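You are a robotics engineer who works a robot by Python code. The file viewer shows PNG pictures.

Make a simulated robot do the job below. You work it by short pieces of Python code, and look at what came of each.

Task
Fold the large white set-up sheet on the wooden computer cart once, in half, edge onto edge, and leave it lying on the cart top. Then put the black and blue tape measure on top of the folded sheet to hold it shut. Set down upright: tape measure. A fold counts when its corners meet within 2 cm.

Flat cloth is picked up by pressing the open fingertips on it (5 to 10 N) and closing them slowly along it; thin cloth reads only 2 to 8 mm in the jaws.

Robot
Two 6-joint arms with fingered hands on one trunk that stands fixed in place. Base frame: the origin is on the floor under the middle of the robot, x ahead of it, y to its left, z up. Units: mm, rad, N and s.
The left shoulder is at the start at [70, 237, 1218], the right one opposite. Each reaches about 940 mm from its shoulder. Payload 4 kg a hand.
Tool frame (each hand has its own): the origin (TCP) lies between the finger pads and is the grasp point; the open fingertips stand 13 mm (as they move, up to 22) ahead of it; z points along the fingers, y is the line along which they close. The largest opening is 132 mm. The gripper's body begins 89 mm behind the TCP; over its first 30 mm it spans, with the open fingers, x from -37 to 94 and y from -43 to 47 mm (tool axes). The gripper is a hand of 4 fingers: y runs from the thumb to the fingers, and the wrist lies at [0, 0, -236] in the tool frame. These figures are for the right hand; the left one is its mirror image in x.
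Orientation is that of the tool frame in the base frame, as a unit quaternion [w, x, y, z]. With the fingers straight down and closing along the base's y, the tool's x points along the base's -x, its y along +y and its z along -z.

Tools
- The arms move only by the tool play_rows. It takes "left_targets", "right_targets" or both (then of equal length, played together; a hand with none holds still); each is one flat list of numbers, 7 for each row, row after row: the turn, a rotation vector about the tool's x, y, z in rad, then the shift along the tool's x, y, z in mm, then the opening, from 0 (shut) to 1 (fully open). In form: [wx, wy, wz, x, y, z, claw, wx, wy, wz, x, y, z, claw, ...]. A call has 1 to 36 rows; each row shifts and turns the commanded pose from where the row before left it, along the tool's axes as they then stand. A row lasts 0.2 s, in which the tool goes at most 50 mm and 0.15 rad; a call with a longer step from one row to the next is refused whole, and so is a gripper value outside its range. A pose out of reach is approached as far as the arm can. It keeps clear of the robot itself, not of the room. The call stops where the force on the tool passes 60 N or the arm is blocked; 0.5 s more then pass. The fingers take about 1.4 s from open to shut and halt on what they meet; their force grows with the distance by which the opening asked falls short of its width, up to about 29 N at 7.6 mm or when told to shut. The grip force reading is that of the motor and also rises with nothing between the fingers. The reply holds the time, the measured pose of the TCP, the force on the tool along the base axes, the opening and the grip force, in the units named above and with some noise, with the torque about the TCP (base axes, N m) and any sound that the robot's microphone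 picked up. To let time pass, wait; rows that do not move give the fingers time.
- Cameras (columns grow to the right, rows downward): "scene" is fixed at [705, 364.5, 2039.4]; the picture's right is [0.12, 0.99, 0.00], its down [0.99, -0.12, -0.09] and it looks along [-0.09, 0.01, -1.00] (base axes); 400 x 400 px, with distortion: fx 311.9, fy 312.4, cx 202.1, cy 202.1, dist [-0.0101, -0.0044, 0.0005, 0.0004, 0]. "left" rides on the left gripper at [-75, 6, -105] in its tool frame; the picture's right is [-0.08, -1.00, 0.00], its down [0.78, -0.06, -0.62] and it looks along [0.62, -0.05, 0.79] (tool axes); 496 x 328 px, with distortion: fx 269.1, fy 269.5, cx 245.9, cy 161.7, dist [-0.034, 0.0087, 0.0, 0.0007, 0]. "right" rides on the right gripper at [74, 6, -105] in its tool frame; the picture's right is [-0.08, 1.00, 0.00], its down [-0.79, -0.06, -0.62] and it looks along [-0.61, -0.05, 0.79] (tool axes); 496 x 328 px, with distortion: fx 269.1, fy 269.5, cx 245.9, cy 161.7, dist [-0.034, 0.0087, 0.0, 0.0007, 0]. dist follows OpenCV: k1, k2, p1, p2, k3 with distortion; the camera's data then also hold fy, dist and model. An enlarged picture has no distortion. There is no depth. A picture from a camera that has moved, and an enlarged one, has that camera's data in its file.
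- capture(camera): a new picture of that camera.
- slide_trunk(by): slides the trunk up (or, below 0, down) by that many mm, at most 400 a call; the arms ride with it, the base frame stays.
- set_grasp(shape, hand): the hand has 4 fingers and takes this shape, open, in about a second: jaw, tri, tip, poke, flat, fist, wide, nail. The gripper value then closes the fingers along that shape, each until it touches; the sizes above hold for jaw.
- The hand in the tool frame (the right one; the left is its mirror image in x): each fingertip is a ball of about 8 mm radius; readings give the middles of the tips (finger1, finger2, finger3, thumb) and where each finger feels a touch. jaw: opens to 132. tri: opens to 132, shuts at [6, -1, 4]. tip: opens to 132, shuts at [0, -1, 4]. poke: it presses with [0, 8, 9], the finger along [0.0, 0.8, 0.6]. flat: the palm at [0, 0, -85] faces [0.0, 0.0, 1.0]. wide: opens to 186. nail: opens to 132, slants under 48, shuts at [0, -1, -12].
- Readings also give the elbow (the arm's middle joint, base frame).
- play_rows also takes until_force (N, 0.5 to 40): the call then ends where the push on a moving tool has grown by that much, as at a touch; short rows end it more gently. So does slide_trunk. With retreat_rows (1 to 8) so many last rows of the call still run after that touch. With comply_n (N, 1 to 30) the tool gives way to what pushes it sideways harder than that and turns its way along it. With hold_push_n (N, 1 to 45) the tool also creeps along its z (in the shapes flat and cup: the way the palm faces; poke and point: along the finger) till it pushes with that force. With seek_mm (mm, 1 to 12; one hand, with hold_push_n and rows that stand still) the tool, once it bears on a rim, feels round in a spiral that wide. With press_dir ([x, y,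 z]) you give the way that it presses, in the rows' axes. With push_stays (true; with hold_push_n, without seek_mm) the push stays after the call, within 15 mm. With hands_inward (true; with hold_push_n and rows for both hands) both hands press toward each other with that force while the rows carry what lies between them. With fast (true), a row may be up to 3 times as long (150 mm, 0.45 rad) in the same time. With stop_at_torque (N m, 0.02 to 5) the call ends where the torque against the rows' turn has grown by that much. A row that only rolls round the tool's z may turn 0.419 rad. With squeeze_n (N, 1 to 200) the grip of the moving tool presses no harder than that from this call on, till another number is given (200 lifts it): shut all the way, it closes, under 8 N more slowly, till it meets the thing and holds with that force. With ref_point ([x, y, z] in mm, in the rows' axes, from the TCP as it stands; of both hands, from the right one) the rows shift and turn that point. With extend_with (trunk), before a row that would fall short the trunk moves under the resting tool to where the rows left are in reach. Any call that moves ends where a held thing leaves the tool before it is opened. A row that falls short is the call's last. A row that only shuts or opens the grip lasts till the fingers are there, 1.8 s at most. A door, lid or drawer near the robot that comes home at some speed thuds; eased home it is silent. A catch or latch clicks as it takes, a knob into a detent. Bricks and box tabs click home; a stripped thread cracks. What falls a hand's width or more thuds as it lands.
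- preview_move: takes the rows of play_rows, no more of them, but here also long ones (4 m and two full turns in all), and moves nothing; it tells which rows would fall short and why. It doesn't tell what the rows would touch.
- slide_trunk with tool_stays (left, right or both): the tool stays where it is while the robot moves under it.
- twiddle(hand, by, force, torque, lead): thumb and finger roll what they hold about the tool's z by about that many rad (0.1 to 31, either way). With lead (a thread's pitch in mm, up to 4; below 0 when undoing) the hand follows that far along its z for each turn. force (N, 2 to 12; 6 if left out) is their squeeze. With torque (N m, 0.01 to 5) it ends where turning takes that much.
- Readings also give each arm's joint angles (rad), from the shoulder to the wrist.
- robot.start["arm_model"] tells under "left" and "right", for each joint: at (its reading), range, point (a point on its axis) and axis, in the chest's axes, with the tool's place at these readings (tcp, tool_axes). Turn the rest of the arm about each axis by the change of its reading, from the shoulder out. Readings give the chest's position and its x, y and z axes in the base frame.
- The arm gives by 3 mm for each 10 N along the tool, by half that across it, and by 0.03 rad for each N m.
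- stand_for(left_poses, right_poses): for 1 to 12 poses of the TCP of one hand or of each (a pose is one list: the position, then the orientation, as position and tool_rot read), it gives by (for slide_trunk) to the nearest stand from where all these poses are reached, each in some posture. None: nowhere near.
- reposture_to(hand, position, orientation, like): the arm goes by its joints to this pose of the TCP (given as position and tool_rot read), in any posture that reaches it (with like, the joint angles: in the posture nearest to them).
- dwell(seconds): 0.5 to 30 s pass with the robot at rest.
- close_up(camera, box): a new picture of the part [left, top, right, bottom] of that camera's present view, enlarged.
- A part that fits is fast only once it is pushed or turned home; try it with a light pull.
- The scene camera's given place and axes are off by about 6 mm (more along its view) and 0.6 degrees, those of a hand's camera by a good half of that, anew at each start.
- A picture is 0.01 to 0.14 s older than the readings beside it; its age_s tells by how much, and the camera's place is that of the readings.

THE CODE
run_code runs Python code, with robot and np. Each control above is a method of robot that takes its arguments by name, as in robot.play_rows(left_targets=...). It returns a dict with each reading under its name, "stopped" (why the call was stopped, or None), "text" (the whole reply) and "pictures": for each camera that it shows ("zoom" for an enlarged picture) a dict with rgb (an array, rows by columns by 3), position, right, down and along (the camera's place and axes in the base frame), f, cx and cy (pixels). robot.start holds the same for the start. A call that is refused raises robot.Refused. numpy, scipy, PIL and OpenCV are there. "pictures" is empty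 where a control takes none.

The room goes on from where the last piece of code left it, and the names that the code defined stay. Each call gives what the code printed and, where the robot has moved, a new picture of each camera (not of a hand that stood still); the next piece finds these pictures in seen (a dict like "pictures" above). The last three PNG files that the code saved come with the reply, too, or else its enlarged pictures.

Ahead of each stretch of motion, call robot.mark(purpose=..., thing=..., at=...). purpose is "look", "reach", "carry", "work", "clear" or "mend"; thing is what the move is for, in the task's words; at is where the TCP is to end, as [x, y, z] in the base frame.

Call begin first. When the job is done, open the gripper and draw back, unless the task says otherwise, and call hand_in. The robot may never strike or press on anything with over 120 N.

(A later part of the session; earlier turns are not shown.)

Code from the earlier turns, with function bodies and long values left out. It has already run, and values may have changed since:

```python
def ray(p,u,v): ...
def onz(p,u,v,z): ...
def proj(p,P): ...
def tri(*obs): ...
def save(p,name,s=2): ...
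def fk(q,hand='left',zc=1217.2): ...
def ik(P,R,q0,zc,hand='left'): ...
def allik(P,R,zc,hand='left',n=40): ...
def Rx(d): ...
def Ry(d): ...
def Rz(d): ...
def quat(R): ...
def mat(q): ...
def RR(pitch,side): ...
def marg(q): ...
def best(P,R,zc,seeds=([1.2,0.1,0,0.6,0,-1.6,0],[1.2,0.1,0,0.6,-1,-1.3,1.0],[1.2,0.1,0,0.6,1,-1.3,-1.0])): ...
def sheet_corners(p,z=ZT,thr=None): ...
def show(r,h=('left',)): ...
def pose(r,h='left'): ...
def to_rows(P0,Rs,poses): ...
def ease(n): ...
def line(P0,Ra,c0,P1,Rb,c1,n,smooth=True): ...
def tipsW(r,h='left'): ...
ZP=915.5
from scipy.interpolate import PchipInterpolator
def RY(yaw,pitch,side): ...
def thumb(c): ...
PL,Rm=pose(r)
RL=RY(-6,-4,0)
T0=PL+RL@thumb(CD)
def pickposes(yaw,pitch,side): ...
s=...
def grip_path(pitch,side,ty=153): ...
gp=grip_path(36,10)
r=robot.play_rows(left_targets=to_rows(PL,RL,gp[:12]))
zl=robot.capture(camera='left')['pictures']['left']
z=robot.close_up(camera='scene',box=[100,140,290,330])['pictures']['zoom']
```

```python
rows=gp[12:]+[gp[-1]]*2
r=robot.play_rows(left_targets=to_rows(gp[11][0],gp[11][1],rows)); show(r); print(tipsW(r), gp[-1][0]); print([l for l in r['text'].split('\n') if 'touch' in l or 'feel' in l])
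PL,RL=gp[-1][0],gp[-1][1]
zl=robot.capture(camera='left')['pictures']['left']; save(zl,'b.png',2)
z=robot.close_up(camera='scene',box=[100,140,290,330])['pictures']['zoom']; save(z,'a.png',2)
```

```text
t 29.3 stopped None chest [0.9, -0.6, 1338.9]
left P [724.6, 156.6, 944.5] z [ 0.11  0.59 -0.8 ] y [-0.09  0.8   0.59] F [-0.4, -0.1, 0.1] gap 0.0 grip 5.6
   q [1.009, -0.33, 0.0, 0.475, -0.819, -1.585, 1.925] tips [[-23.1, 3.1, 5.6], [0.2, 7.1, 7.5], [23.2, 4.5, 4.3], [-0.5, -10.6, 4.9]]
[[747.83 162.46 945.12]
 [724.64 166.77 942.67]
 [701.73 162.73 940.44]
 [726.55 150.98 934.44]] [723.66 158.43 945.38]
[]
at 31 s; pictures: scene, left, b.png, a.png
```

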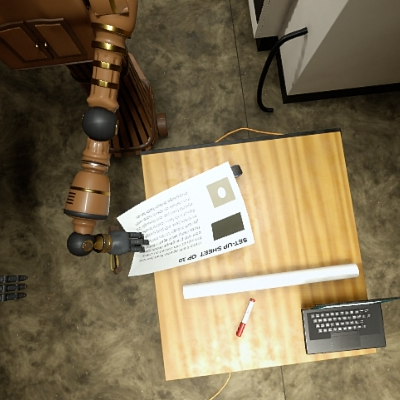

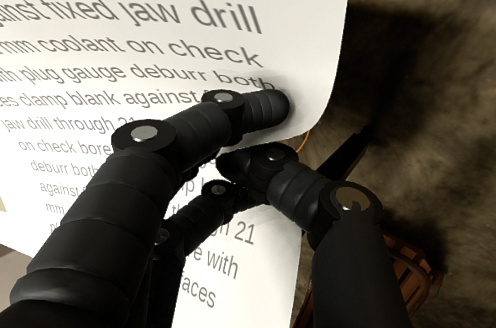

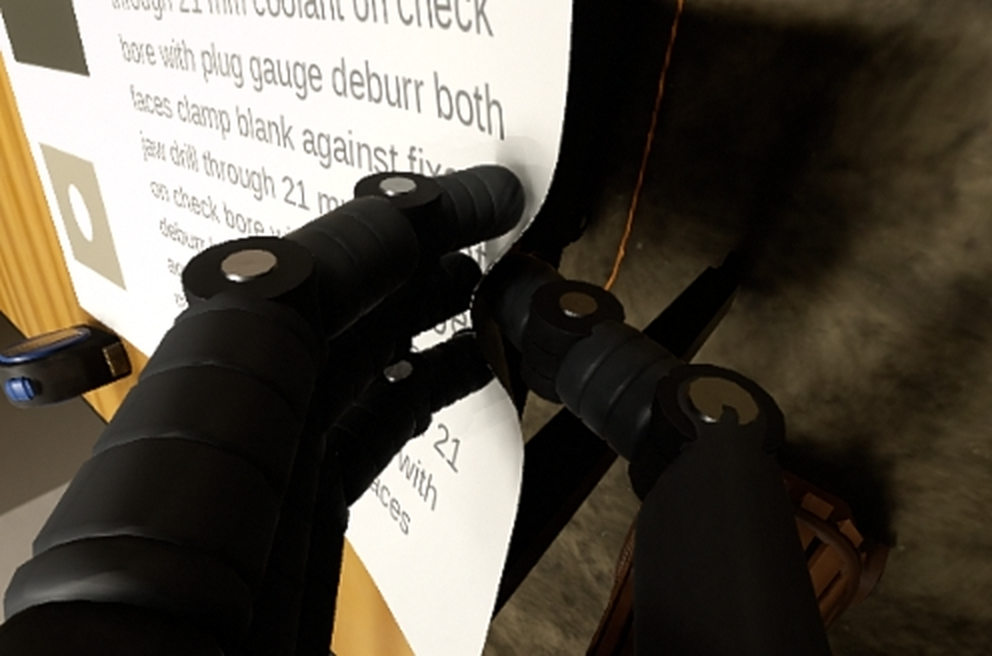

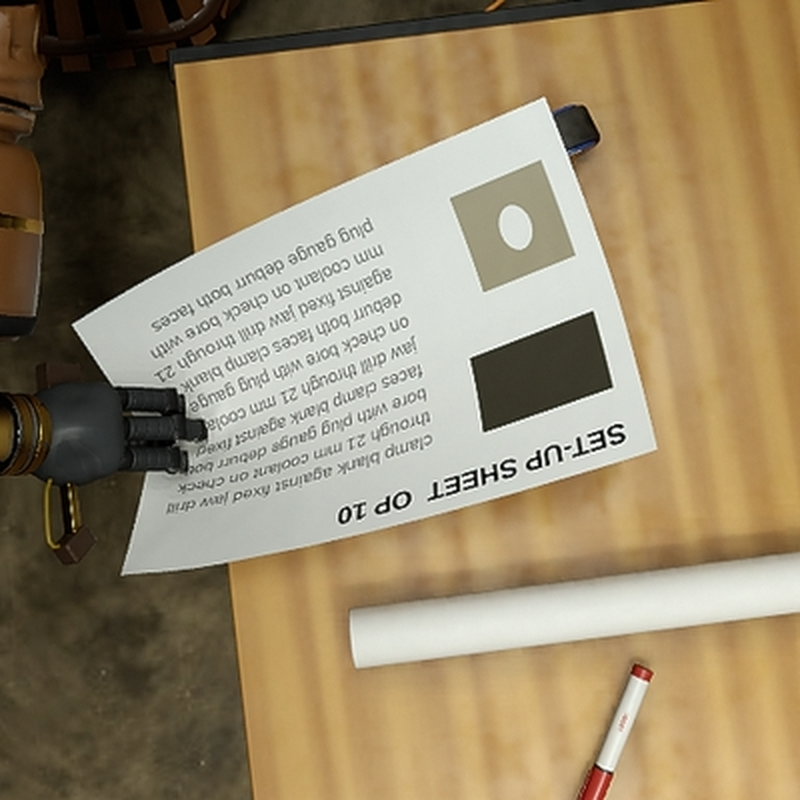

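```python
rr=robot.capture(camera='left'); zl=rr['pictures']['left']; save(zl,'b.png',2); print(rr['text'])
z=robot.close_up(camera='scene',box=[100,130,290,320])['pictures']['zoom']; save(z,'a.png',2)
zr=robot.capture(camera='right')['pictures']['right']; save(zr,'c.png',1)
```

```text
taken
at 37 s; pictures: b.png, a.png, c.png
```

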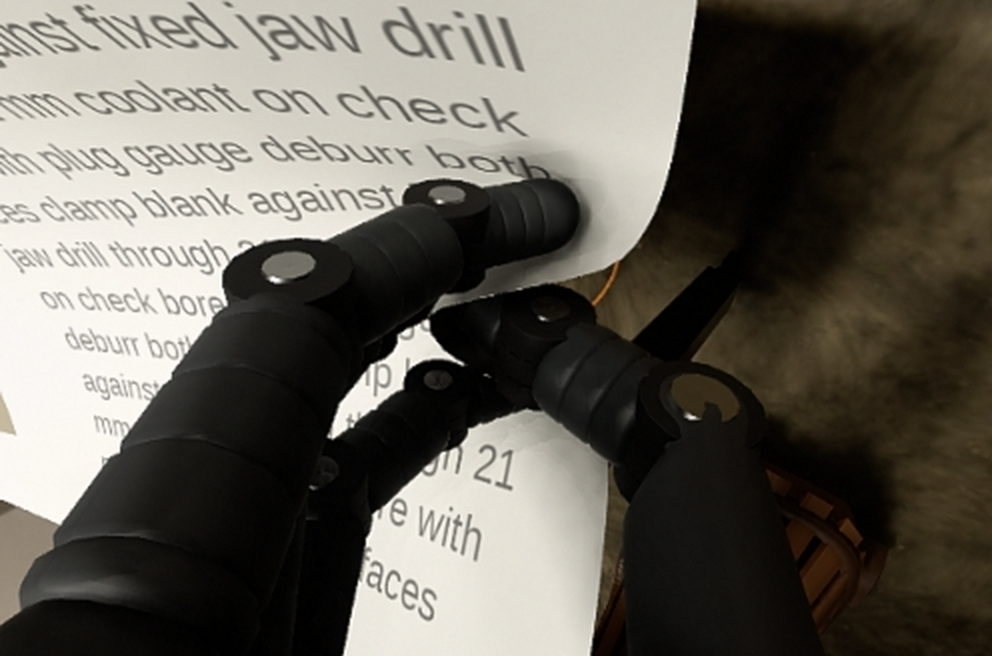

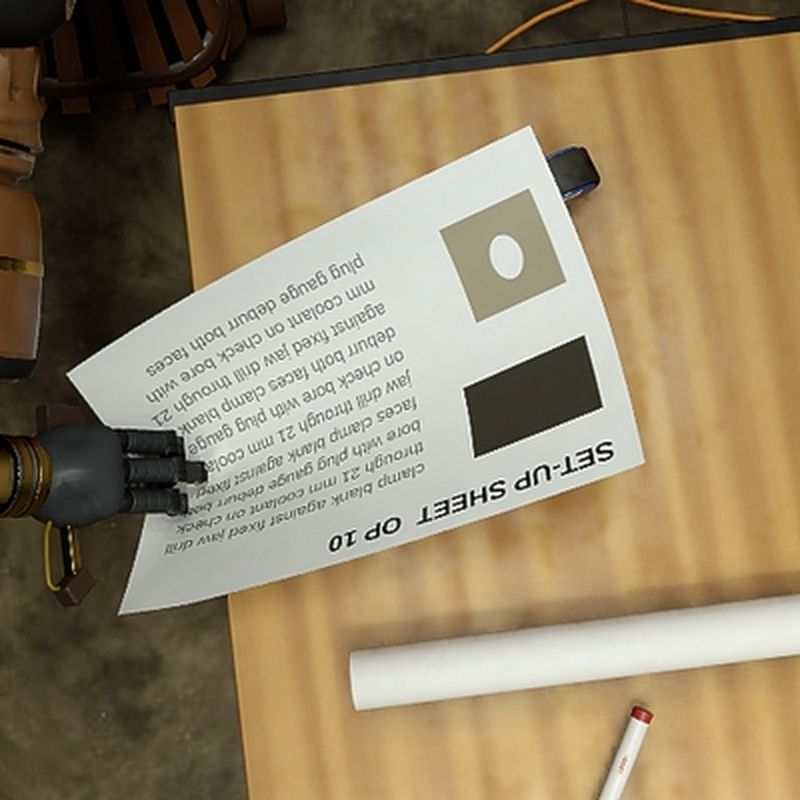

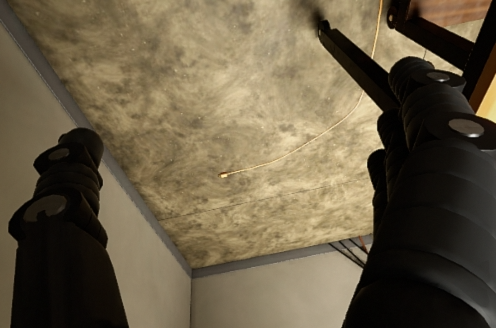

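```python
r=robot.dwell(seconds=0.5); print(r['text'])
zl=robot.capture(camera='left')['pictures']['left']; save(zl,'b.png',2)
z=robot.close_up(camera='scene',box=[100,130,290,320])['pictures']['zoom']; save(z,'a.png',2)
```

```text
t: 41.3
left_position: [724.4, 156.5, 944.6]
left_tool_rot: [0.066, -0.022, 0.948, 0.312]
left_wrist_force: [-0.8, 0.1, -0.1]
left_mean force: [-0.56, -0.68, -0.11]
left_wrist_torque: [-0.03, 0.05, 0.01]
left_finger_gap: 0.0
left_grip_force: 29.4
left_shape: jaw
left_fingertips: [[-23.2, -11.2, -0.2], [0.7, 12.1, 7.8], [23.4, -10.2, -2.1], [0.4, -1.8, 1.4]]
left_joint angles: [1.009, -0.33, 0.0, 0.475, -0.819, -1.585, 1.925]
left_elbow: [374.6, 120.2, 1183.0]
right_position: [789.4, -215.0, 1157.4]
right_tool_rot: [0.047, 0.049, 0.996, 0.054]
right_wrist_force: [0.4, -0.7, -0.4]
right_mean force: [-0.36, -0.03, 0.21]
right_wrist_torque: [0.0, -0.02, 0.03]
right_finger_gap: 132.0
right_grip_force: 0.0
right_shape: jaw
right_fingertips: [[22.6, 73.8, 5.3], [0.1, 73.7, 5.6], [-22.7, 73.5, 5.1], [-0.2, -75.0, 3.7]]
right_joint angles: [1.433, 0.003, 0.0, 0.436, 0.105, -1.77, -1.45]
right_elbow: [428.9, -238.6, 1321.7]
trunk travel left (down, up): [-821.0, 119.0]
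chest position: [0.8, -0.6, 1338.9]
chest axes: [[1.0, 0.0001, -0.0004], [-0.0001, 1.0, 0.0001], [0.0004, -0.0001, 1.0]]
at 43 s; pictures: scene, b.png, a.png
```

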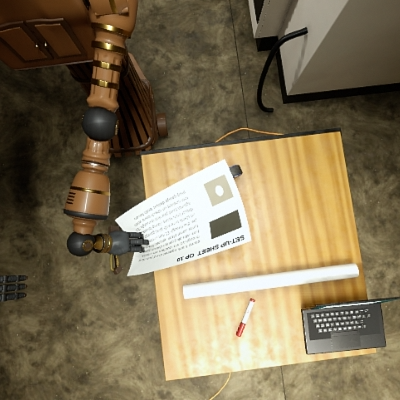

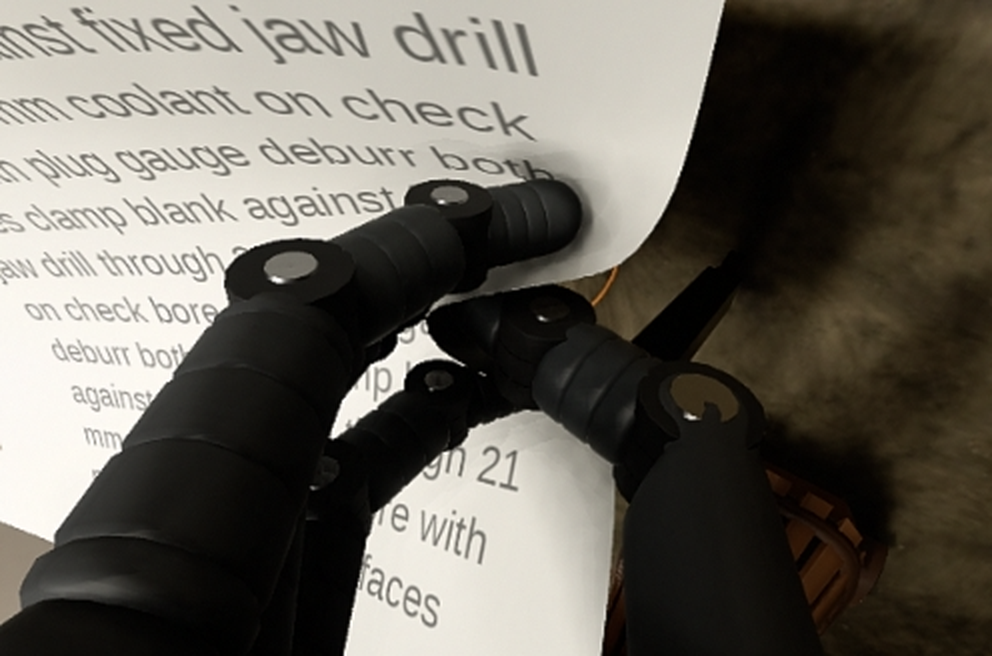

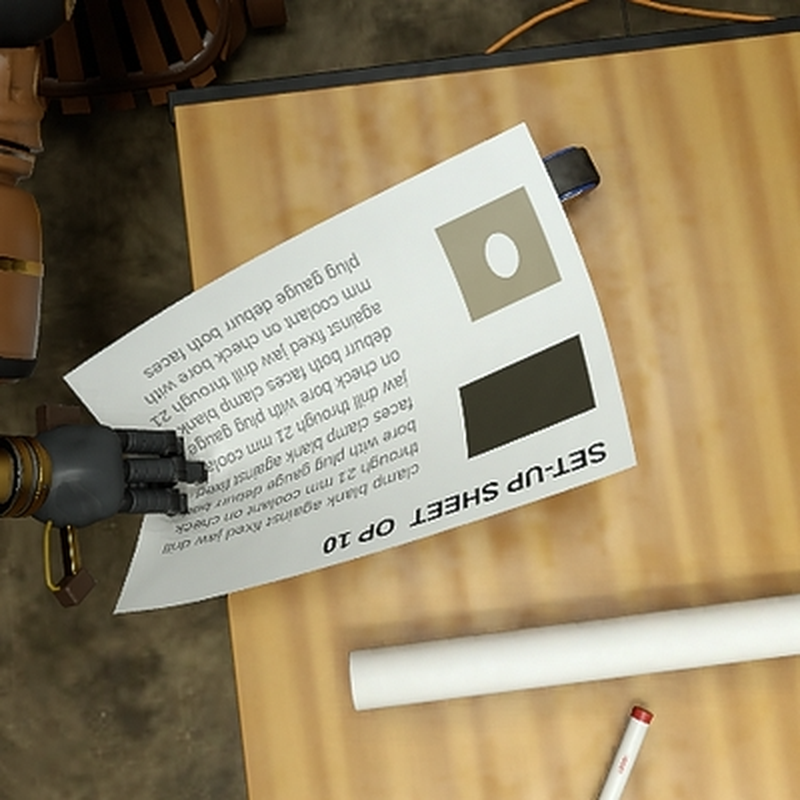

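```python
def on_sphere(p,u,v,Cn,L):
    o,d=ray(p,u,v); b=(Cn-o)@d; disc=L*L-(np.linalg.norm(Cn-o)**2-b*b)
    if disc<0: return [o+b*d]
    return [o+(b-np.sqrt(disc))*d,o+(b+np.sqrt(disc))*d]
pin=tipsW(r)[[1,3]].mean(0); print(pin)
E=pin+np.array([0,-12,0])
for nm,(u,v),(u2,v2) in [('near',(63,377),(525,123)),('far',(114,613),(636,466))]:
    for c in on_sphere(z,u/2,v/2,E,146):
        print(nm,c.round(),[a.round() for a in on_sphere(z,u2/2,v2/2,c,419)])
print('mid',[a.round() for a in on_sphere(z,597/2,290/2,E,419)])
```

```text
[723.94 163.38 943.89]
near [ 637.   93. 1046.] [array([ 530.,  445., 1245.]), array([471., 472., 981.])]
near [627.  52. 898.] [array([470., 472., 975.])]
far [ 816.  115. 1051.] [array([ 747.,  487., 1231.]), array([760., 524., 982.])]
far [835.  74. 889.] [array([761., 528., 954.])]
mid [array([ 632.,  484., 1181.]), array([602., 534., 824.])]
at 43 s; pictures: none, as the robot has not moved
```

```python
for a,b in [((397,343),(25,310)),((390,320),(52,352)),((382,298),(72,395)),((372,278),(85,435))]:
    print(tri((z,a[0]/2,a[1]/2),(zl,b[0]/2,b[1]/2)))
print(tri((z,478/2,321/2),(zl,0,448/2)))
for a,b in [((163,550),(530,75)),((148,372),(445,615)),((153,420),(518,490))]:
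    print(tri((z,a[0]/2,a[1]/2),(zl,b[0]/2,b[1]/2)))
```

```text
(array([642.76, 347.97, 990.63]), [4.3, 4.3])
(array([622.65, 344.37, 987.15]), [3.5, 3.5])
(array([602.78, 339.41, 986.22]), [2.0, 2.0])
(array([585.01, 332.84, 987.76]), [1.1, 1.1])
(array([ 601.7 ,  388.52, 1012.04]), [37.2, 37.2])
(array([778.44, 139.43, 976.67]), [1.7, 1.7])
(array([636.27, 140.57, 967.18]), [0.0, 0.0])
(array([675.21, 136.72, 948.21]), [0.1, 0.1])
at 43 s; pictures: none, as the robot has not moved
```

```python
robot.mark(purpose='mend',thing='set-up sheet',at=[722,158,942])
lp=[]
for i,a in enumerate(ease(10)):
    b=max(0,(a-0.35)/0.65)
    lp.append((PL+np.array([-2,0,-3])*a,RY(6-12*a,36-8*b,10+2*a),0))
r=robot.play_rows(left_targets=to_rows(PL,RL,lp)); show(r); PL,RL=lp[-1][:2]
z=robot.close_up(camera='scene',box=[100,130,290,320])['pictures']['zoom']; save(z,'a.png',2)
r=robot.play_rows(left_targets=to_rows(PL,RL,[(PL,RL,0)]*5),squeeze_n=2.5); show(r); print(r['text'][-300:])
zl=robot.capture(camera='left')['pictures']['left']; save(zl,'b.png',2)
z=robot.close_up(camera='scene',box=[100,130,290,320])['pictures']['zoom']; save(z,'c.png',2)
```

```text
t 45.5 stopped None chest [0.8, -0.6, 1338.9]
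left P [722.8, 159.1, 943.3] z [ 0.15  0.59 -0.79] y [-0.04  0.81  0.59] F [-0.4, -0.7, -0.7] gap 0.0 grip 28.9
   q [0.932, -0.337, 0.0, 0.613, -0.852, -1.585, 1.834] tips [[-23.0, -12.6, -1.2], [0.7, 12.1, 7.8], [22.8, -11.1, -2.3], [0.4, -1.8, 1.4]]
t 47.9 stopped None chest [0.8, -0.6, 1338.9]
left P [722.9, 159.3, 943.3] z [ 0.15  0.59 -0.79] y [-0.04  0.81  0.59] F [0.1, -0.1, 0.8] gap 0.0 grip 2.8
   q [0.932, -0.337, 0.0, 0.613, -0.852, -1.585, 1.834] tips [[-22.8, -1.9, 3.8], [0.5, 10.7, 8.8], [23.1, 0.0, 4.4], [0.7, -3.5, 1.5]]
3, 0.0, 0.436, 0.105, -1.77, -1.45]
right_elbow: [428.9, -238.6, 1321.7]
left joints allow a turn about the tool's z of: [4.712, 0.0]
trunk travel left (down, up): [-821.0, 119.0]
chest position: [0.8, -0.6, 1338.9]
chest axes: [[1.0, 0.0001, -0.0004], [-0.0001, 1.0, 0.0001], [0.0004, -0.0001, 1.0]]
at 49 s; pictures: scene, left, a.png, b.png, c.png
```

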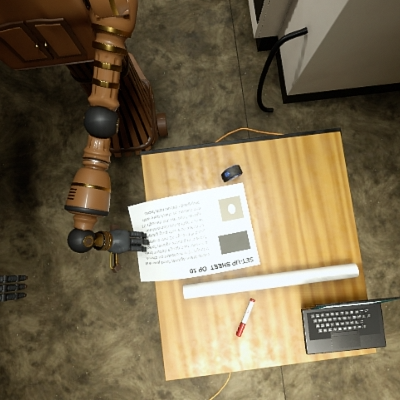

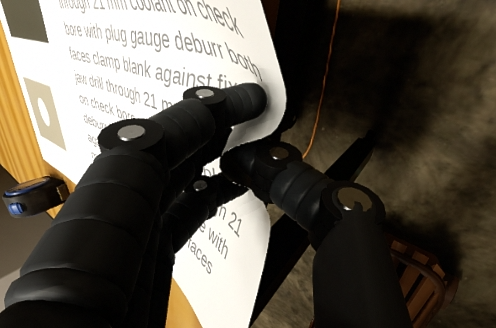

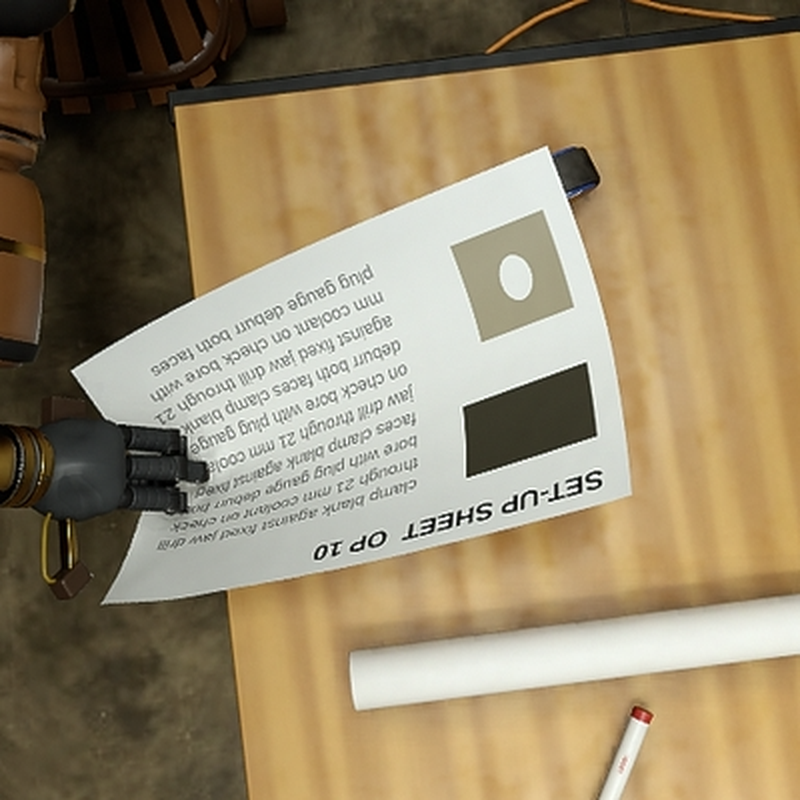

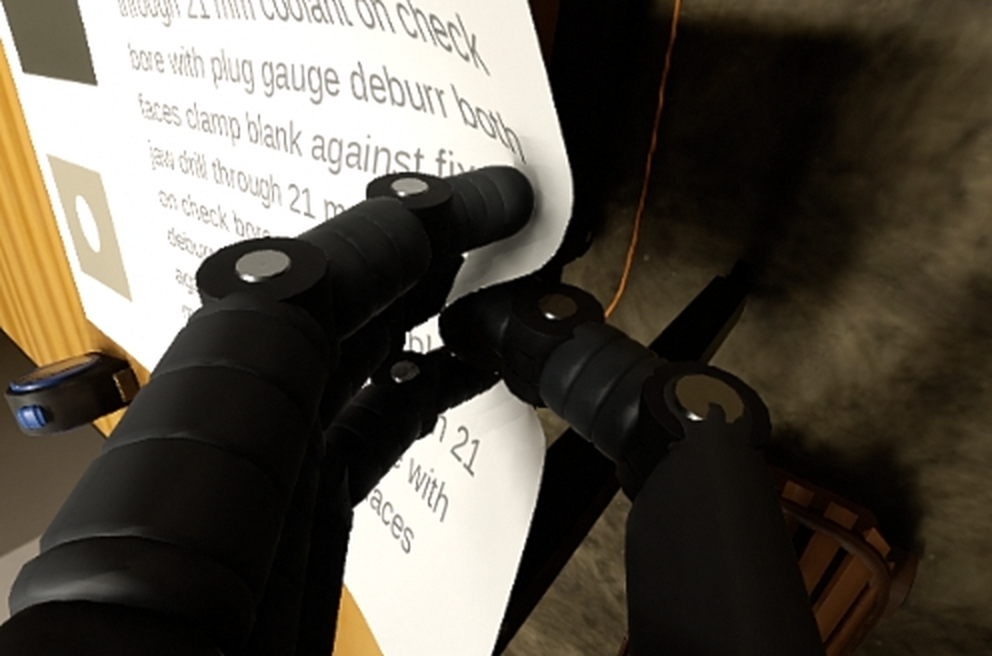

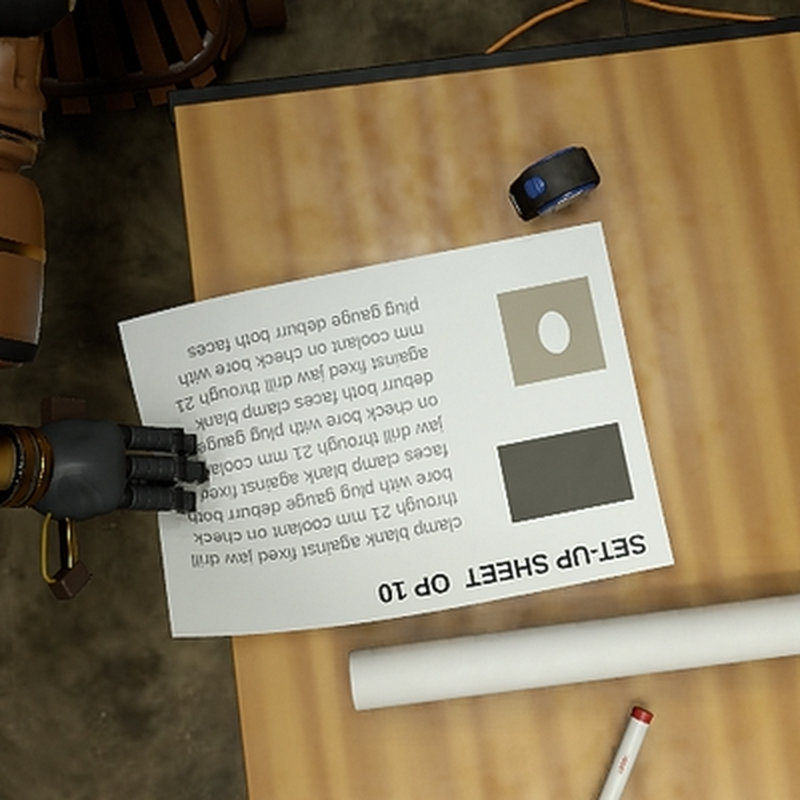

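```python
print(robot.preview_move(left_targets=[0,0,0,0,0,0,0])['text'])
print(tipsW(r))
r=robot.play_rows(left_targets=[0,0,0,0,0,0,0]*3,squeeze_n=1); show(r); print(r['text'])
PL,RL=pose(r)
```

```text
every row is in reach
left fingertips at the last pose, as now bent (base frame): [[746.0, 157.0, 943.0], [723.0, 172.0, 943.0], [700.0, 162.0, 938.0], [723.0, 157.0, 939.0]]
[[746.07 158.81 942.5 ]
 [723.24 173.14 942.55]
 [700.74 163.1  936.42]
 [722.59 157.4  939.94]]
t 49.6 stopped None chest [0.8, -0.6, 1338.9]
left P [722.9, 159.2, 943.3] z [ 0.15  0.59 -0.79] y [-0.04  0.81  0.59] F [-0.1, 0.2, -0.7] gap 0.0 grip 1.7
   q [0.93, -0.337, 0.0, 0.613, -0.853, -1.585, 1.834] tips [[-23.3, -0.1, 4.3], [-0.4, 9.9, 8.3], [23.5, 1.6, 5.3], [-0.1, -4.8, 3.8]]
t: 49.6
left_position: [722.9, 159.2, 943.3]
left_tool_rot: [0.078, 0.002, 0.947, 0.311]
left_wrist_force: [-0.1, 0.2, -0.7]
left_mean force: [-0.15, -0.06, 0.2]
left_wrist_torque: [0.01, 0.0, -0.01]
left_finger_gap: 0.0
left_grip_force: 1.7
left_shape: jaw
left_fingertips: [[-23.3, -0.1, 4.3], [-0.4, 9.9, 8.3], [23.5, 1.6, 5.3], [-0.1, -4.8, 3.8]]
left_joint angles: [0.93, -0.337, 0.0, 0.613, -0.853, -1.585, 1.834]
left_elbow: [358.0, 116.9, 1160.7]
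right_position: [789.4, -215.0, 1157.4]
right_tool_rot: [0.047, 0.049, 0.996, 0.054]
right_wrist_force: [-0.2, 0.8, -0.5]
right_mean force: [0.08, 0.14, -0.05]
right_wrist_torque: [0.0, 0.01, 0.04]
right_finger_gap: 132.0
right_grip_force: 0.0
right_shape: jaw
right_fingertips: [[22.6, 73.8, 5.3], [0.1, 73.7, 5.6], [-22.7, 73.5, 5.1], [-0.2, -75.0, 3.7]]
right_joint angles: [1.433, 0.003, 0.0, 0.436, 0.105, -1.77, -1.45]
right_elbow: [428.9, -238.6, 1321.7]
left joints allow a turn about the tool's z of: [4.712, 0.0]
trunk travel left (down, up): [-821.0, 119.0]
chest position: [0.8, -0.6, 1338.9]
chest axes: [[1.0, 0.0001, -0.0004], [-0.0001, 1.0, 0.0001], [0.0004, -0.0001, 1.0]]
at 50 s; pictures: scene
```

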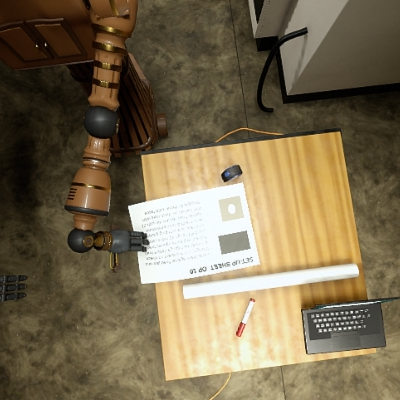

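```python
robot.mark(purpose='mend',thing='set-up sheet',at=[723,159,943])
r=robot.set_grasp(shape='tip',hand='left'); show(r); print(tipsW(r))
zl=robot.capture(camera='left')['pictures']['left']; save(zl,'b.png',2)
z=robot.close_up(camera='scene',box=[100,130,290,320])['pictures']['zoom']; save(z,'a.png',2)
```

```text
t 50.6 stopped None chest [0.8, -0.6, 1338.9]
left P [722.9, 159.4, 943.1] z [ 0.15  0.59 -0.79] y [-0.04  0.81  0.59] F [-0.3, -0.6, 0.2] gap 131.8 grip 0.1
   q [0.93, -0.337, 0.0, 0.613, -0.853, -1.585, 1.834] tips [[-22.5, 98.3, -8.2], [0.1, 68.7, 8.3], [22.6, 92.5, -3.7], [-0.3, -69.0, 7.8]]
[[ 739.51  232.67 1010.87]
 [ 720.96  219.7   977.  ]
 [ 695.88  233.    997.26]
 [ 727.45  108.33  896.27]]
at 51 s; pictures: scene, left, b.png, a.png
```

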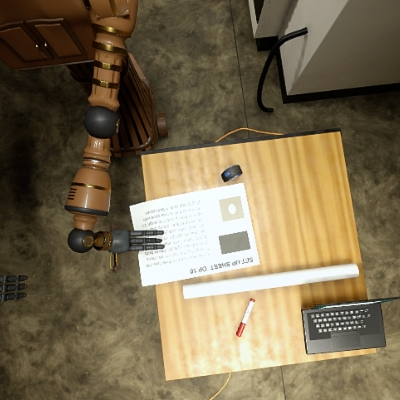

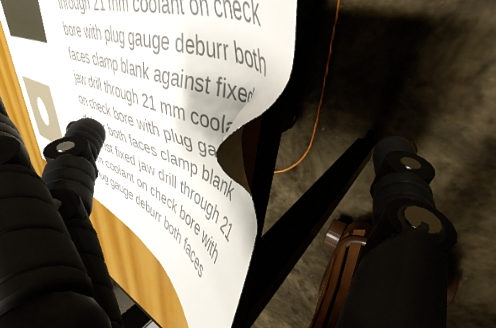

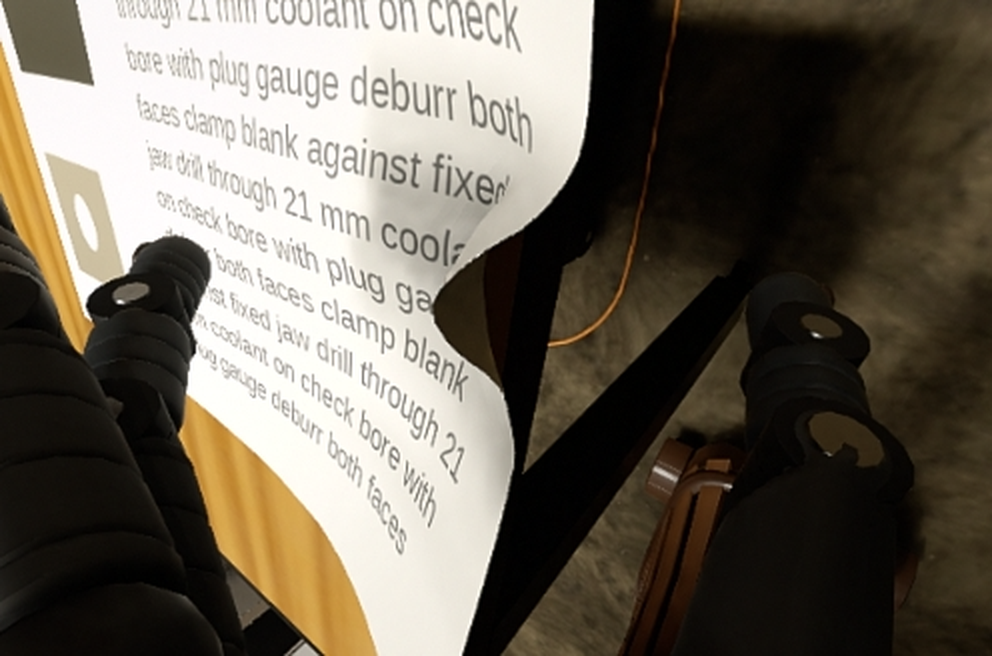

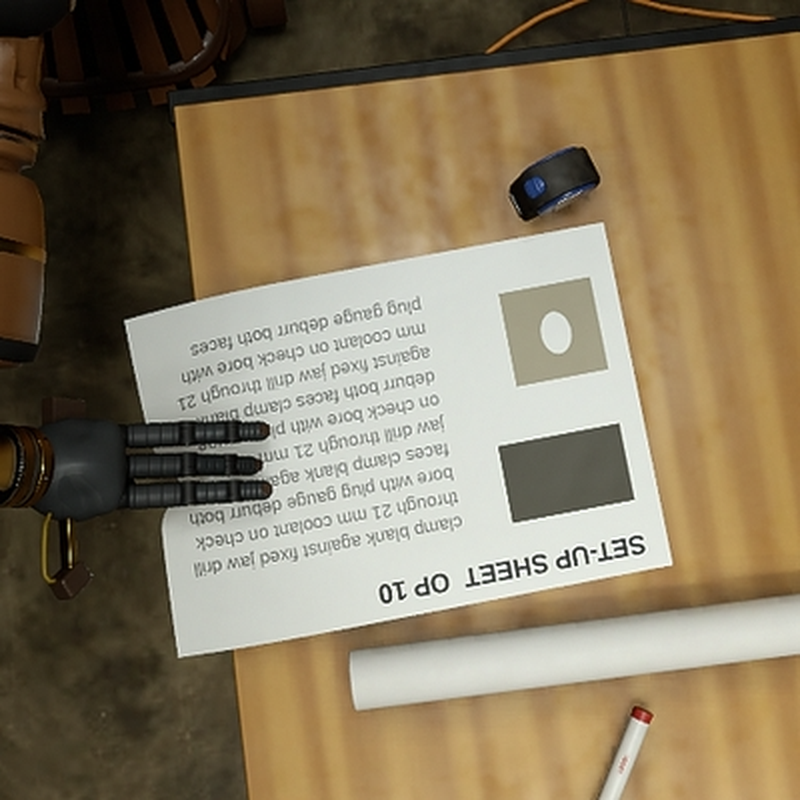

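```python
from scipy.optimize import minimize
import time
NS=42; DS=10.
def shape(th):
    # starts at the left edge (0,0), heads toward -Y ; returns y (rel. left edge), z
    y=np.r_[0,np.cumsum(-np.cos(th)*DS)]; z=np.r_[0,np.cumsum(np.sin(th)*DS)]; return y,z
def energy(th,Lb,pin=None,ip=39,kp=20.,ang=None,ka=0.,z0free=True):
    z0=th[-1]*50; t=th[:-1]
    y,z=shape(t); z=z+z0
    B=Lb**3; d=np.diff(t)
    E=0.5*B*(d**2).sum()/DS; g=np.zeros(NS); g[1:]+=B*d/DS; g[:-1]-=B*d/DS
    wv=np.full(NS+1,DS); wv[[0,-1]]=DS/2
    E+=(wv*z).sum(); fz=wv.copy(); fy=np.zeros(NS+1)
    pen=np.minimum(z,0); E+=0.5*60*(pen**2).sum(); fz+=60*pen
    F=(0,0)
    if pin is not None:
        if pin[0] is not None:
            e=y[ip]-pin[0]; E+=0.5*kp*e*e; fy[ip]+=kp*e; F=(-kp*e,0)
        e=z[ip]-pin[1]; E+=0.5*kp*e*e; fz[ip]+=kp*e; F=(F[0],-kp*e)
    if ang is not None:
        e=t[ip]-ang; E+=ka*(np.sqrt(e*e+.04)-.2); g[ip]+=ka*e/np.sqrt(e*e+.04)
    cy=np.cumsum(fy[::-1])[::-1][1:]; cz=np.cumsum(fz[::-1])[::-1][1:]
    g+=cy*np.sin(t)*DS+cz*np.cos(t)*DS
    return E/1e3,np.r_[g,fz.sum()*50]/1e3,F
def solve(th,Lb,**k):
    s=minimize(lambda x:energy(x,Lb,**k)[:2],th,jac=True,method='L-BFGS-B',options=dict(maxiter=3000,ftol=1e-13,gtol=1e-7,maxcor=30))
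    return s.x,energy(s.x,Lb,**k)[2]
t0=time.time()
for Lb in (65,75,85):
    th=np.zeros(NS+1); print('Lb',Lb)
    for pin in [(None,30),(None,80),(None,140),(None,200),(-220,225),(-170,230),(-120,220),(-80,195),(-50,165),(-25,130),(-15,100),(-20,60),(-28,25),(-30,5)]:
        th,F=solve(th,Lb,pin=pin); y,zz_=shape(th[:-1]); zz_=zz_+th[-1]*50
        print('  pin',round(y[39]),round(zz_[39]),'angle',round(np.degrees(th[39])),'F',np.round(F),'liftoff',round(y[np.argmax(zz_>1)]),'ymin',round(y.min()),'zmax',round(zz_.max()),'Rmin',round(DS/np.abs(np.diff(th[:-1])).max()))
print(time.time()-t0)
```

```text
Lb 65
  pin -386 25 angle 22 F [ 0. 94.] liftoff -310 ymin -414 zmax 37 Rmin 185
  pin -362 74 angle 53 F [  0. 122.] liftoff -270 ymin -380 zmax 98 Rmin 110
  pin -313 132 angle 78 F [  0. 165.] liftoff -220 ymin -319 zmax 161 Rmin 94
  pin -255 189 angle 87 F [  0. 219.] liftoff -160 ymin -257 zmax 219 Rmin 92
  pin -221 213 angle 92 F [ 10. 233.] liftoff -140 ymin -222 zmax 243 Rmin 85
  pin -172 220 angle 105 F [ 38. 208.] liftoff -140 ymin -200 zmax 249 Rmin 67
  pin -123 211 angle 118 F [ 55. 177.] liftoff -140 ymin -189 zmax 238 Rmin 53
  pin -83 188 angle 132 F [ 62. 144.] liftoff -150 ymin -186 zmax 210 Rmin 44
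  pin -53 159 angle 145 F [ 59. 117.] liftoff -150 ymin -185 zmax 176 Rmin 39
  pin -28 125 angle 159 F [52. 96.] liftoff -159 ymin -182 zmax 136 Rmin 34
  pin -17 96 angle 170 F [44. 83.] liftoff -160 ymin -182 zmax 101 Rmin 32
  pin -22 57 angle 188 F [30. 66.] liftoff -160 ymin -186 zmax 70 Rmin 30
  pin -29 22 angle 204 F [17. 56.] liftoff -169 ymin -188 zmax 64 Rmin 28
  pin -30 6 angle 195 F [  4. -17.] liftoff -169 ymin -188 zmax 58 Rmin 26
Lb 75
  pin -386 25 angle 21 F [  0. 100.] liftoff -300 ymin -415 zmax 35 Rmin 227
  pin -365 74 angle 48 F [  0. 128.] liftoff -250 ymin -385 zmax 96 Rmin 135
  pin -320 132 angle 72 F [  0. 168.] liftoff -200 ymin -329 zmax 160 Rmin 111
  pin -264 189 angle 84 F [  0. 220.] liftoff -150 ymin -267 zmax 219 Rmin 106
  pin -221 214 angle 94 F [ 20. 223.] liftoff -130 ymin -224 zmax 244 Rmin 92
  pin -172 220 angle 107 F [ 47. 197.] liftoff -130 ymin -202 zmax 249 Rmin 74
  pin -123 212 angle 122 F [ 64. 164.] liftoff -140 ymin -190 zmax 237 Rmin 60
  pin -83 189 angle 137 F [ 70. 129.] liftoff -140 ymin -186 zmax 209 Rmin 51
  pin -53 160 angle 152 F [ 67. 101.] liftoff -150 ymin -184 zmax 174 Rmin 44
  pin -28 126 angle 167 F [58. 78.] liftoff -150 ymin -180 zmax 133 Rmin 40
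  pin -17 97 angle 179 F [48. 63.] liftoff -150 ymin -180 zmax 97 Rmin 37
  pin -22 58 angle 196 F [31. 44.] liftoff -159 ymin -183 zmax 80 Rmin 34
  pin -29 23 angle 213 F [14. 34.] liftoff -160 ymin -184 zmax 73 Rmin 32
  pin -30 9 angle 202 F [ -2. -81.] liftoff -160 ymin -185 zmax 66 Rmin 30
Lb 85
  pin -387 25 angle 19 F [  0. 105.] liftoff -300 ymin -415 zmax 34 Rmin 274
  pin -368 73 angle 44 F [  0. 135.] liftoff -240 ymin -389 zmax 94 Rmin 161
  pin -326 131 angle 67 F [  0. 172.] liftoff -190 ymin -338 zmax 159 Rmin 129
  pin -272 189 angle 81 F [  0. 221.] liftoff -140 ymin -277 zmax 219 Rmin 121
  pin -222 214 angle 95 F [ 32. 211.] liftoff -130 ymin -226 zmax 244 Rmin 99
  pin -173 221 angle 109 F [ 58. 182.] liftoff -130 ymin -204 zmax 249 Rmin 81
  pin -124 213 angle 125 F [ 74. 148.] liftoff -130 ymin -191 zmax 237 Rmin 67
  pin -84 190 angle 141 F [ 78. 110.] liftoff -140 ymin -186 zmax 208 Rmin 56
  pin -54 161 angle 157 F [74. 80.] liftoff -140 ymin -183 zmax 173 Rmin 49
  pin -28 127 angle 172 F [62. 56.] liftoff -140 ymin -179 zmax 131 Rmin 44
  pin -17 98 angle 185 F [49. 39.] liftoff -140 ymin -177 zmax 102 Rmin 41
  pin -21 59 angle 202 F [28. 18.] liftoff -150 ymin -180 zmax 87 Rmin 38
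  pin -28 25 angle 219 F [6. 5.] liftoff -150 ymin -180 zmax 79 Rmin 35
  pin -29 12 angle 210 F [ -12. -143.] liftoff -150 ymin -181 zmax 73 Rmin 33
0.7212471961975098
at 51 s; pictures: none, as the robot has not moved
```

```python
for Lb in (55,65,75,85,95):
    th=np.zeros(NS+1)
    for pin in [(None,30),(None,80),(None,140),(None,200),(-220,225),(-170,230),(-120,220),(-80,195),(-50,165),(-25,130),(-15,100)]: th,F=solve(th,Lb,pin=pin)
    out=[]
    for off in (-40,-20,0,20,40,60,80,100):
        t2,F=solve(th,Lb,pin=(off,3),ip=42,kp=200.); y,zz_=shape(t2[:-1]); zz_=zz_+t2[-1]*50
        out.append('%d: H%.0f N%.0f top%.0f out%.0f'%(off,F[0],F[1],zz_.max(),y.min()))
    print(Lb,' | '.join(out))
```

```text
55 -40: H4 N47 top49 out-212 | -20: H0 N53 top48 out-201 | 0: H-1 N48 top48 out-191 | 20: H-0 N40 top48 out-181 | 40: H0 N35 top48 out-171 | 60: H0 N31 top48 out-161 | 80: H1 N29 top48 out-151 | 100: H1 N28 top48 out-141
65 -40: H8 N31 top61 out-207 | -20: H8 N38 top60 out-197 | 0: H8 N45 top60 out-188 | 20: H5 N52 top59 out-178 | 40: H2 N59 top58 out-168 | 60: H-2 N65 top57 out-158 | 80: H-1 N54 top57 out-148 | 100: H-1 N46 top57 out-138
75 -40: H5 N10 top70 out-201 | -20: H7 N19 top70 out-192 | 0: H9 N28 top70 out-183 | 20: H10 N36 top70 out-173 | 40: H10 N43 top70 out-164 | 60: H9 N50 top69 out-154 | 80: H7 N57 top69 out-145 | 100: H4 N64 top68 out-135
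85 -40: H-5 N-15 top77 out-196 | -20: H0 N-4 top78 out-187 | 0: H4 N7 top79 out-177 | 20: H7 N16 top79 out-168 | 40: H9 N25 top80 out-158 | 60: H10 N33 top80 out-149 | 80: H11 N41 top80 out-140 | 100: H10 N49 top79 out-130
95 -40: H-20 N-46 top83 out-192 | -20: H-13 N-32 top84 out-182 | 0: H-6 N-19 top86 out-172 | 20: H-1 N-8 top87 out-162 | 40: H3 N3 top88 out-153 | 60: H6 N13 top89 out-143 | 80: H8 N22 top89 out-134 | 100: H10 N30 top89 out-125
at 51 s; pictures: none, as the robot has not moved
```

```python
def onx(p,u,v,x):
    o,d=ray(p,u,v); return o+d*(x-o[0])/d[0]
print('cam',zl['position'])
for x in (712,718,724): print('apex',onx(zl,432/2,310/2,x).round(1))
for nm,uv in [('farvalley',(585,140)),('f2',(592,10)),('nearvalley',(514,450)),('n2',(465,650))]:
    print(nm,[onz(zl,uv[0]/2,uv[1]/2,zz_).round() for zz_ in (905,912,920,930)])
C=[onz(z,u/2,v/2,ZP)[:2] for u,v in [(605,223),(672,565),(177,657),(124,319),(200,299),(232,648),(165,515)]]
print(C); ax=(C[1]-C[5]); ax/=np.linalg.norm(ax); print(np.degrees(np.arctan2(ax[1],ax[0])), (C[0]+C[1])/2, (C[0]+C[1])/2-420*ax)
for a,b in [((195,572),(520,50)),((190,352),(403,553)),((178,402),(460,480)),((190,520),(531,150))]:
    print(tri((z,a[0]/2,a[1]/2),(zl,b[0]/2,b[1]/2)))
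```

```text
cam [ 780.5   98.2 1041. ]
apex [712.  177.9 942.7]
apex [718.  171.  951.3]
apex [724.  164.  959.9]
farvalley [array([756., 161., 905.]), array([758., 158., 912.]), array([759., 154., 920.]), array([761., 150., 930.])]
f2 [array([786., 166., 905.]), array([786., 163., 912.]), array([786., 159., 920.]), array([785., 154., 930.])]
nearvalley [array([645., 165., 905.]), array([652., 162., 912.]), array([660., 158., 920.]), array([670., 153., 930.])]
n2 [array([505., 171., 905.]), array([520., 168., 912.]), array([536., 163., 920.]), array([556., 158., 930.])]
[array([552.91, 535.93]), array([849.42, 553.06]), array([874.22, 129.35]), array([585.08, 113.94]), array([575.87, 180.68]), array([872.48, 176.06]), array([755.43, 131.61])]
93.50016306133232 [701.16 544.5 ] [726.81 125.28]
(array([789.72, 157.04, 952.91]), [13.0, 13.0])
(array([623.59, 174.62, 951.89]), [1.1, 1.1])
(array([663.48, 159.37, 946.14]), [1.2, 1.2])
(array([759.57, 156.6 , 941.14]), [1.4, 1.4])
at 51 s; pictures: none, as the robot has not moved
```

```python
zl=robot.close_up(camera='left',box=[40,0,330,327])['pictures']['zoom']; print(zl['rgb'].shape); save(zl,'b.png',3)
z=robot.close_up(camera='scene',box=[122,195,218,291])['pictures']['zoom']; save(z,'a.png',3)
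zr=robot.capture(camera='right'); print(zr['text'])
```

```text
(324, 496, 3)
taken
at 51 s; pictures: b.png, a.png
```

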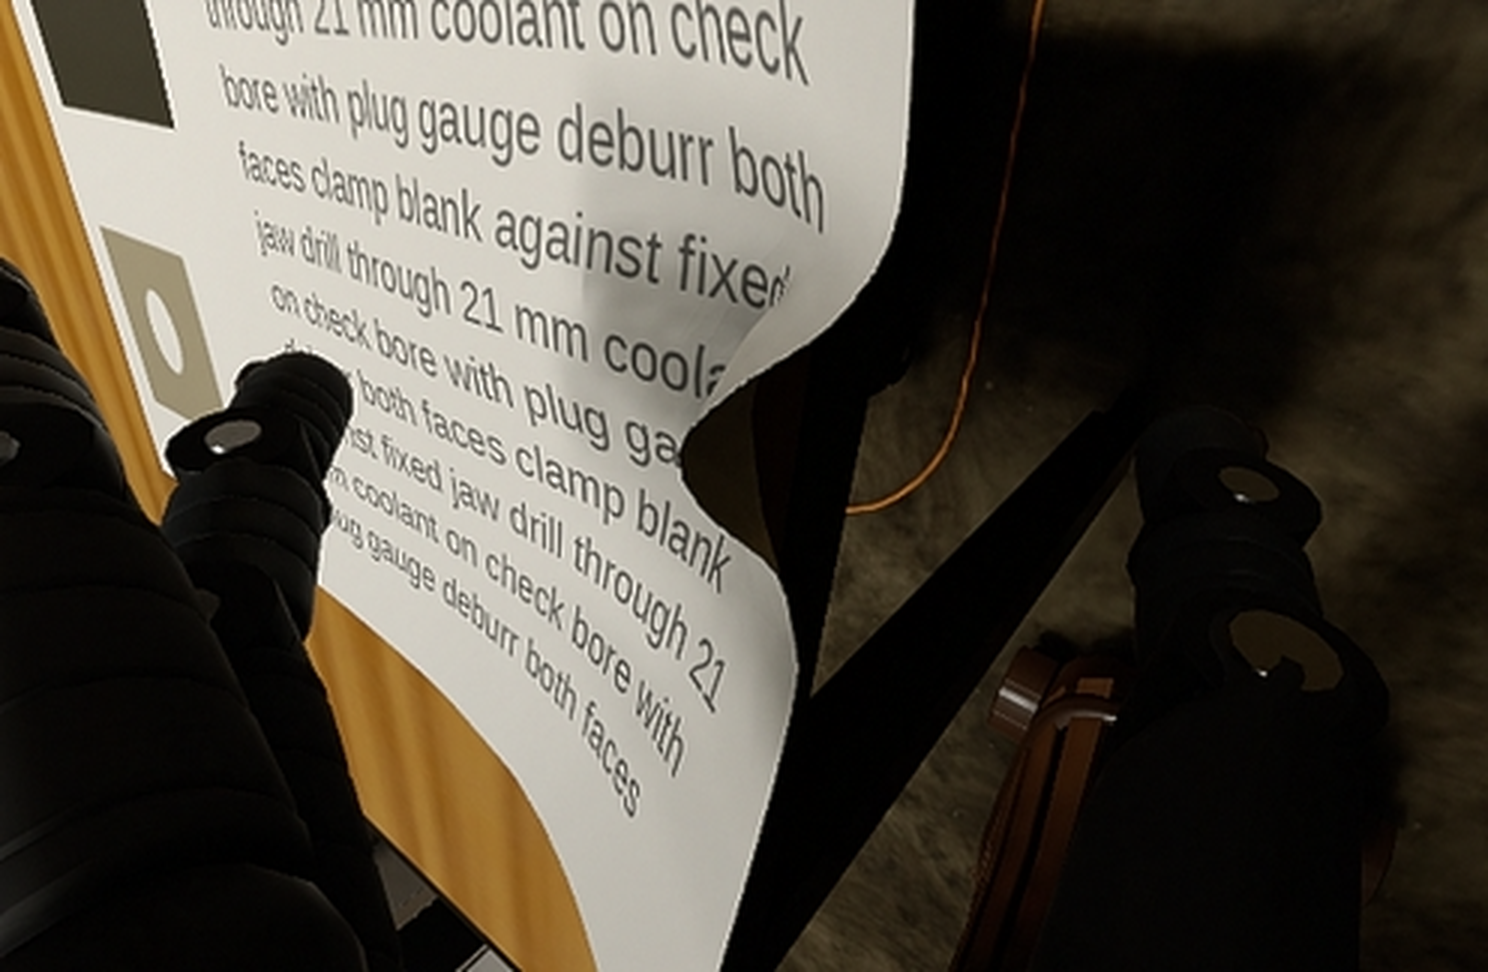

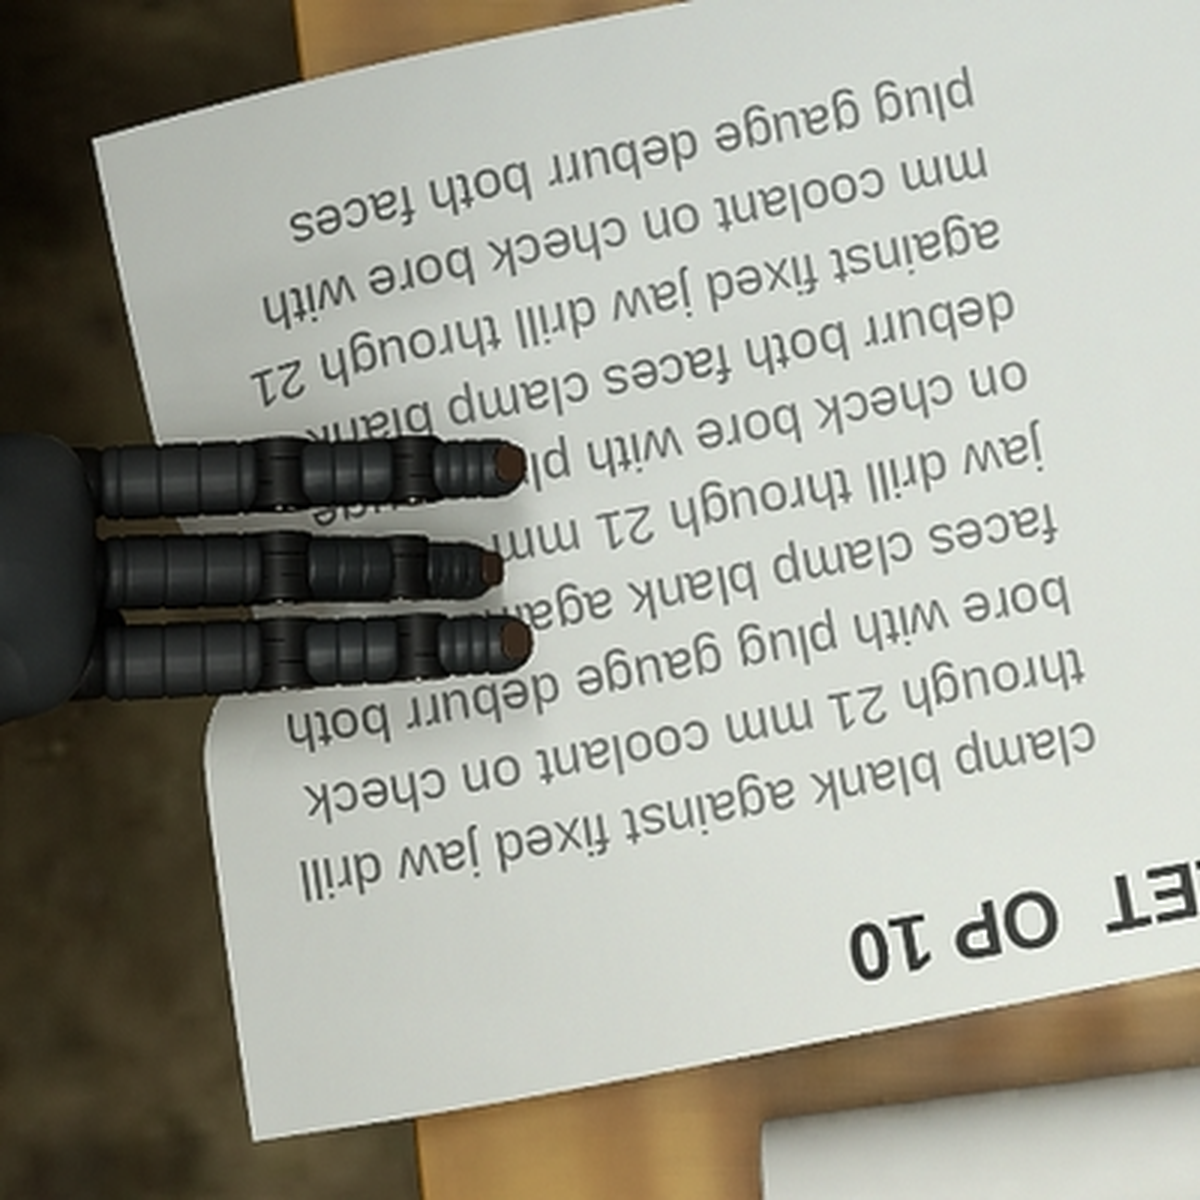

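```python
pairs={'check k':((303,818),(806,80)),'both h':((289,748),(823,230)),'21 1':((253,400),(718,708)),'with h':((266,325),(680,775)),'faces s':((291,228),(638,808)),
'bore b':((1068,590),(224,100)),'faces f':((1055,520),(241,170)),'jaw j':((1040,445),(259,240)),'on o':((1026,378),(274,295)),
'deburr d(3)':((556,690),(560,145)),'both b (10)':((528,185),(528,680)),'deburr d(10)':((696,148),(446,600)),'21(5)':((650,532),(463,305))}
for k,(a,b) in pairs.items(): 
    X,e=tri((z,a[0]/3,a[1]/3),(zl,b[0]/3,b[1]/3)); print(k,X.round(),e)
for zz_ in (940,950,960,970): print(zz_,'valley far',onz(z,205/3,745/3,zz_).round(),onz(zl,890/3,245/3,zz_).round(),'apex',onz(zl,682/3,465/3,zz_).round(),'edge by f3',onz(z,158/3,440/3,zz_).round(),onz(zl,795/3,660/3,zz_).round())
print(tipsW(robot.dwell(seconds=0.5)) if False else '')
```

```text
check k [781. 159. 946.] [3.9, 3.9]
both h [762. 156. 943.] [3.5, 3.5]
21 1 [668. 158. 949.] [0.1, 0.1]
with h [647. 164. 952.] [0.6, 0.6]
faces s [622. 176. 950.] [1.5, 1.5]
bore b [747. 378. 922.] [1.6, 1.6]
faces f [728. 377. 922.] [1.3, 1.3]
jaw j [706. 375. 921.] [1.0, 1.0]
on o [688. 374. 921.] [0.2, 0.2]
deburr d(3) [758. 230. 924.] [1.0, 1.0]
both b (10) [614. 238. 932.] [2.7, 2.7]
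deburr d(10) [610. 287. 924.] [1.3, 1.3]
21(5) [717. 262. 927.] [1.3, 1.3]
940 valley far [762. 134. 940.] [758. 146. 940.] apex [710. 179. 940.] edge by f3 [676. 129. 940.] [680. 148. 940.]
950 valley far [761. 136. 950.] [760. 141. 950.] apex [717. 171. 950.] edge by f3 [676. 131. 950.] [690. 143. 950.]
960 valley far [761. 138. 960.] [763. 136. 960.] apex [724. 163. 960.] edge by f3 [676. 133. 960.] [700. 139. 960.]
970 valley far [760. 140. 970.] [765. 132. 970.] apex [731. 155. 970.] edge by f3 [676. 136. 970.] [710. 134. 970.]
at 51 s; pictures: none, as the robot has not moved
```

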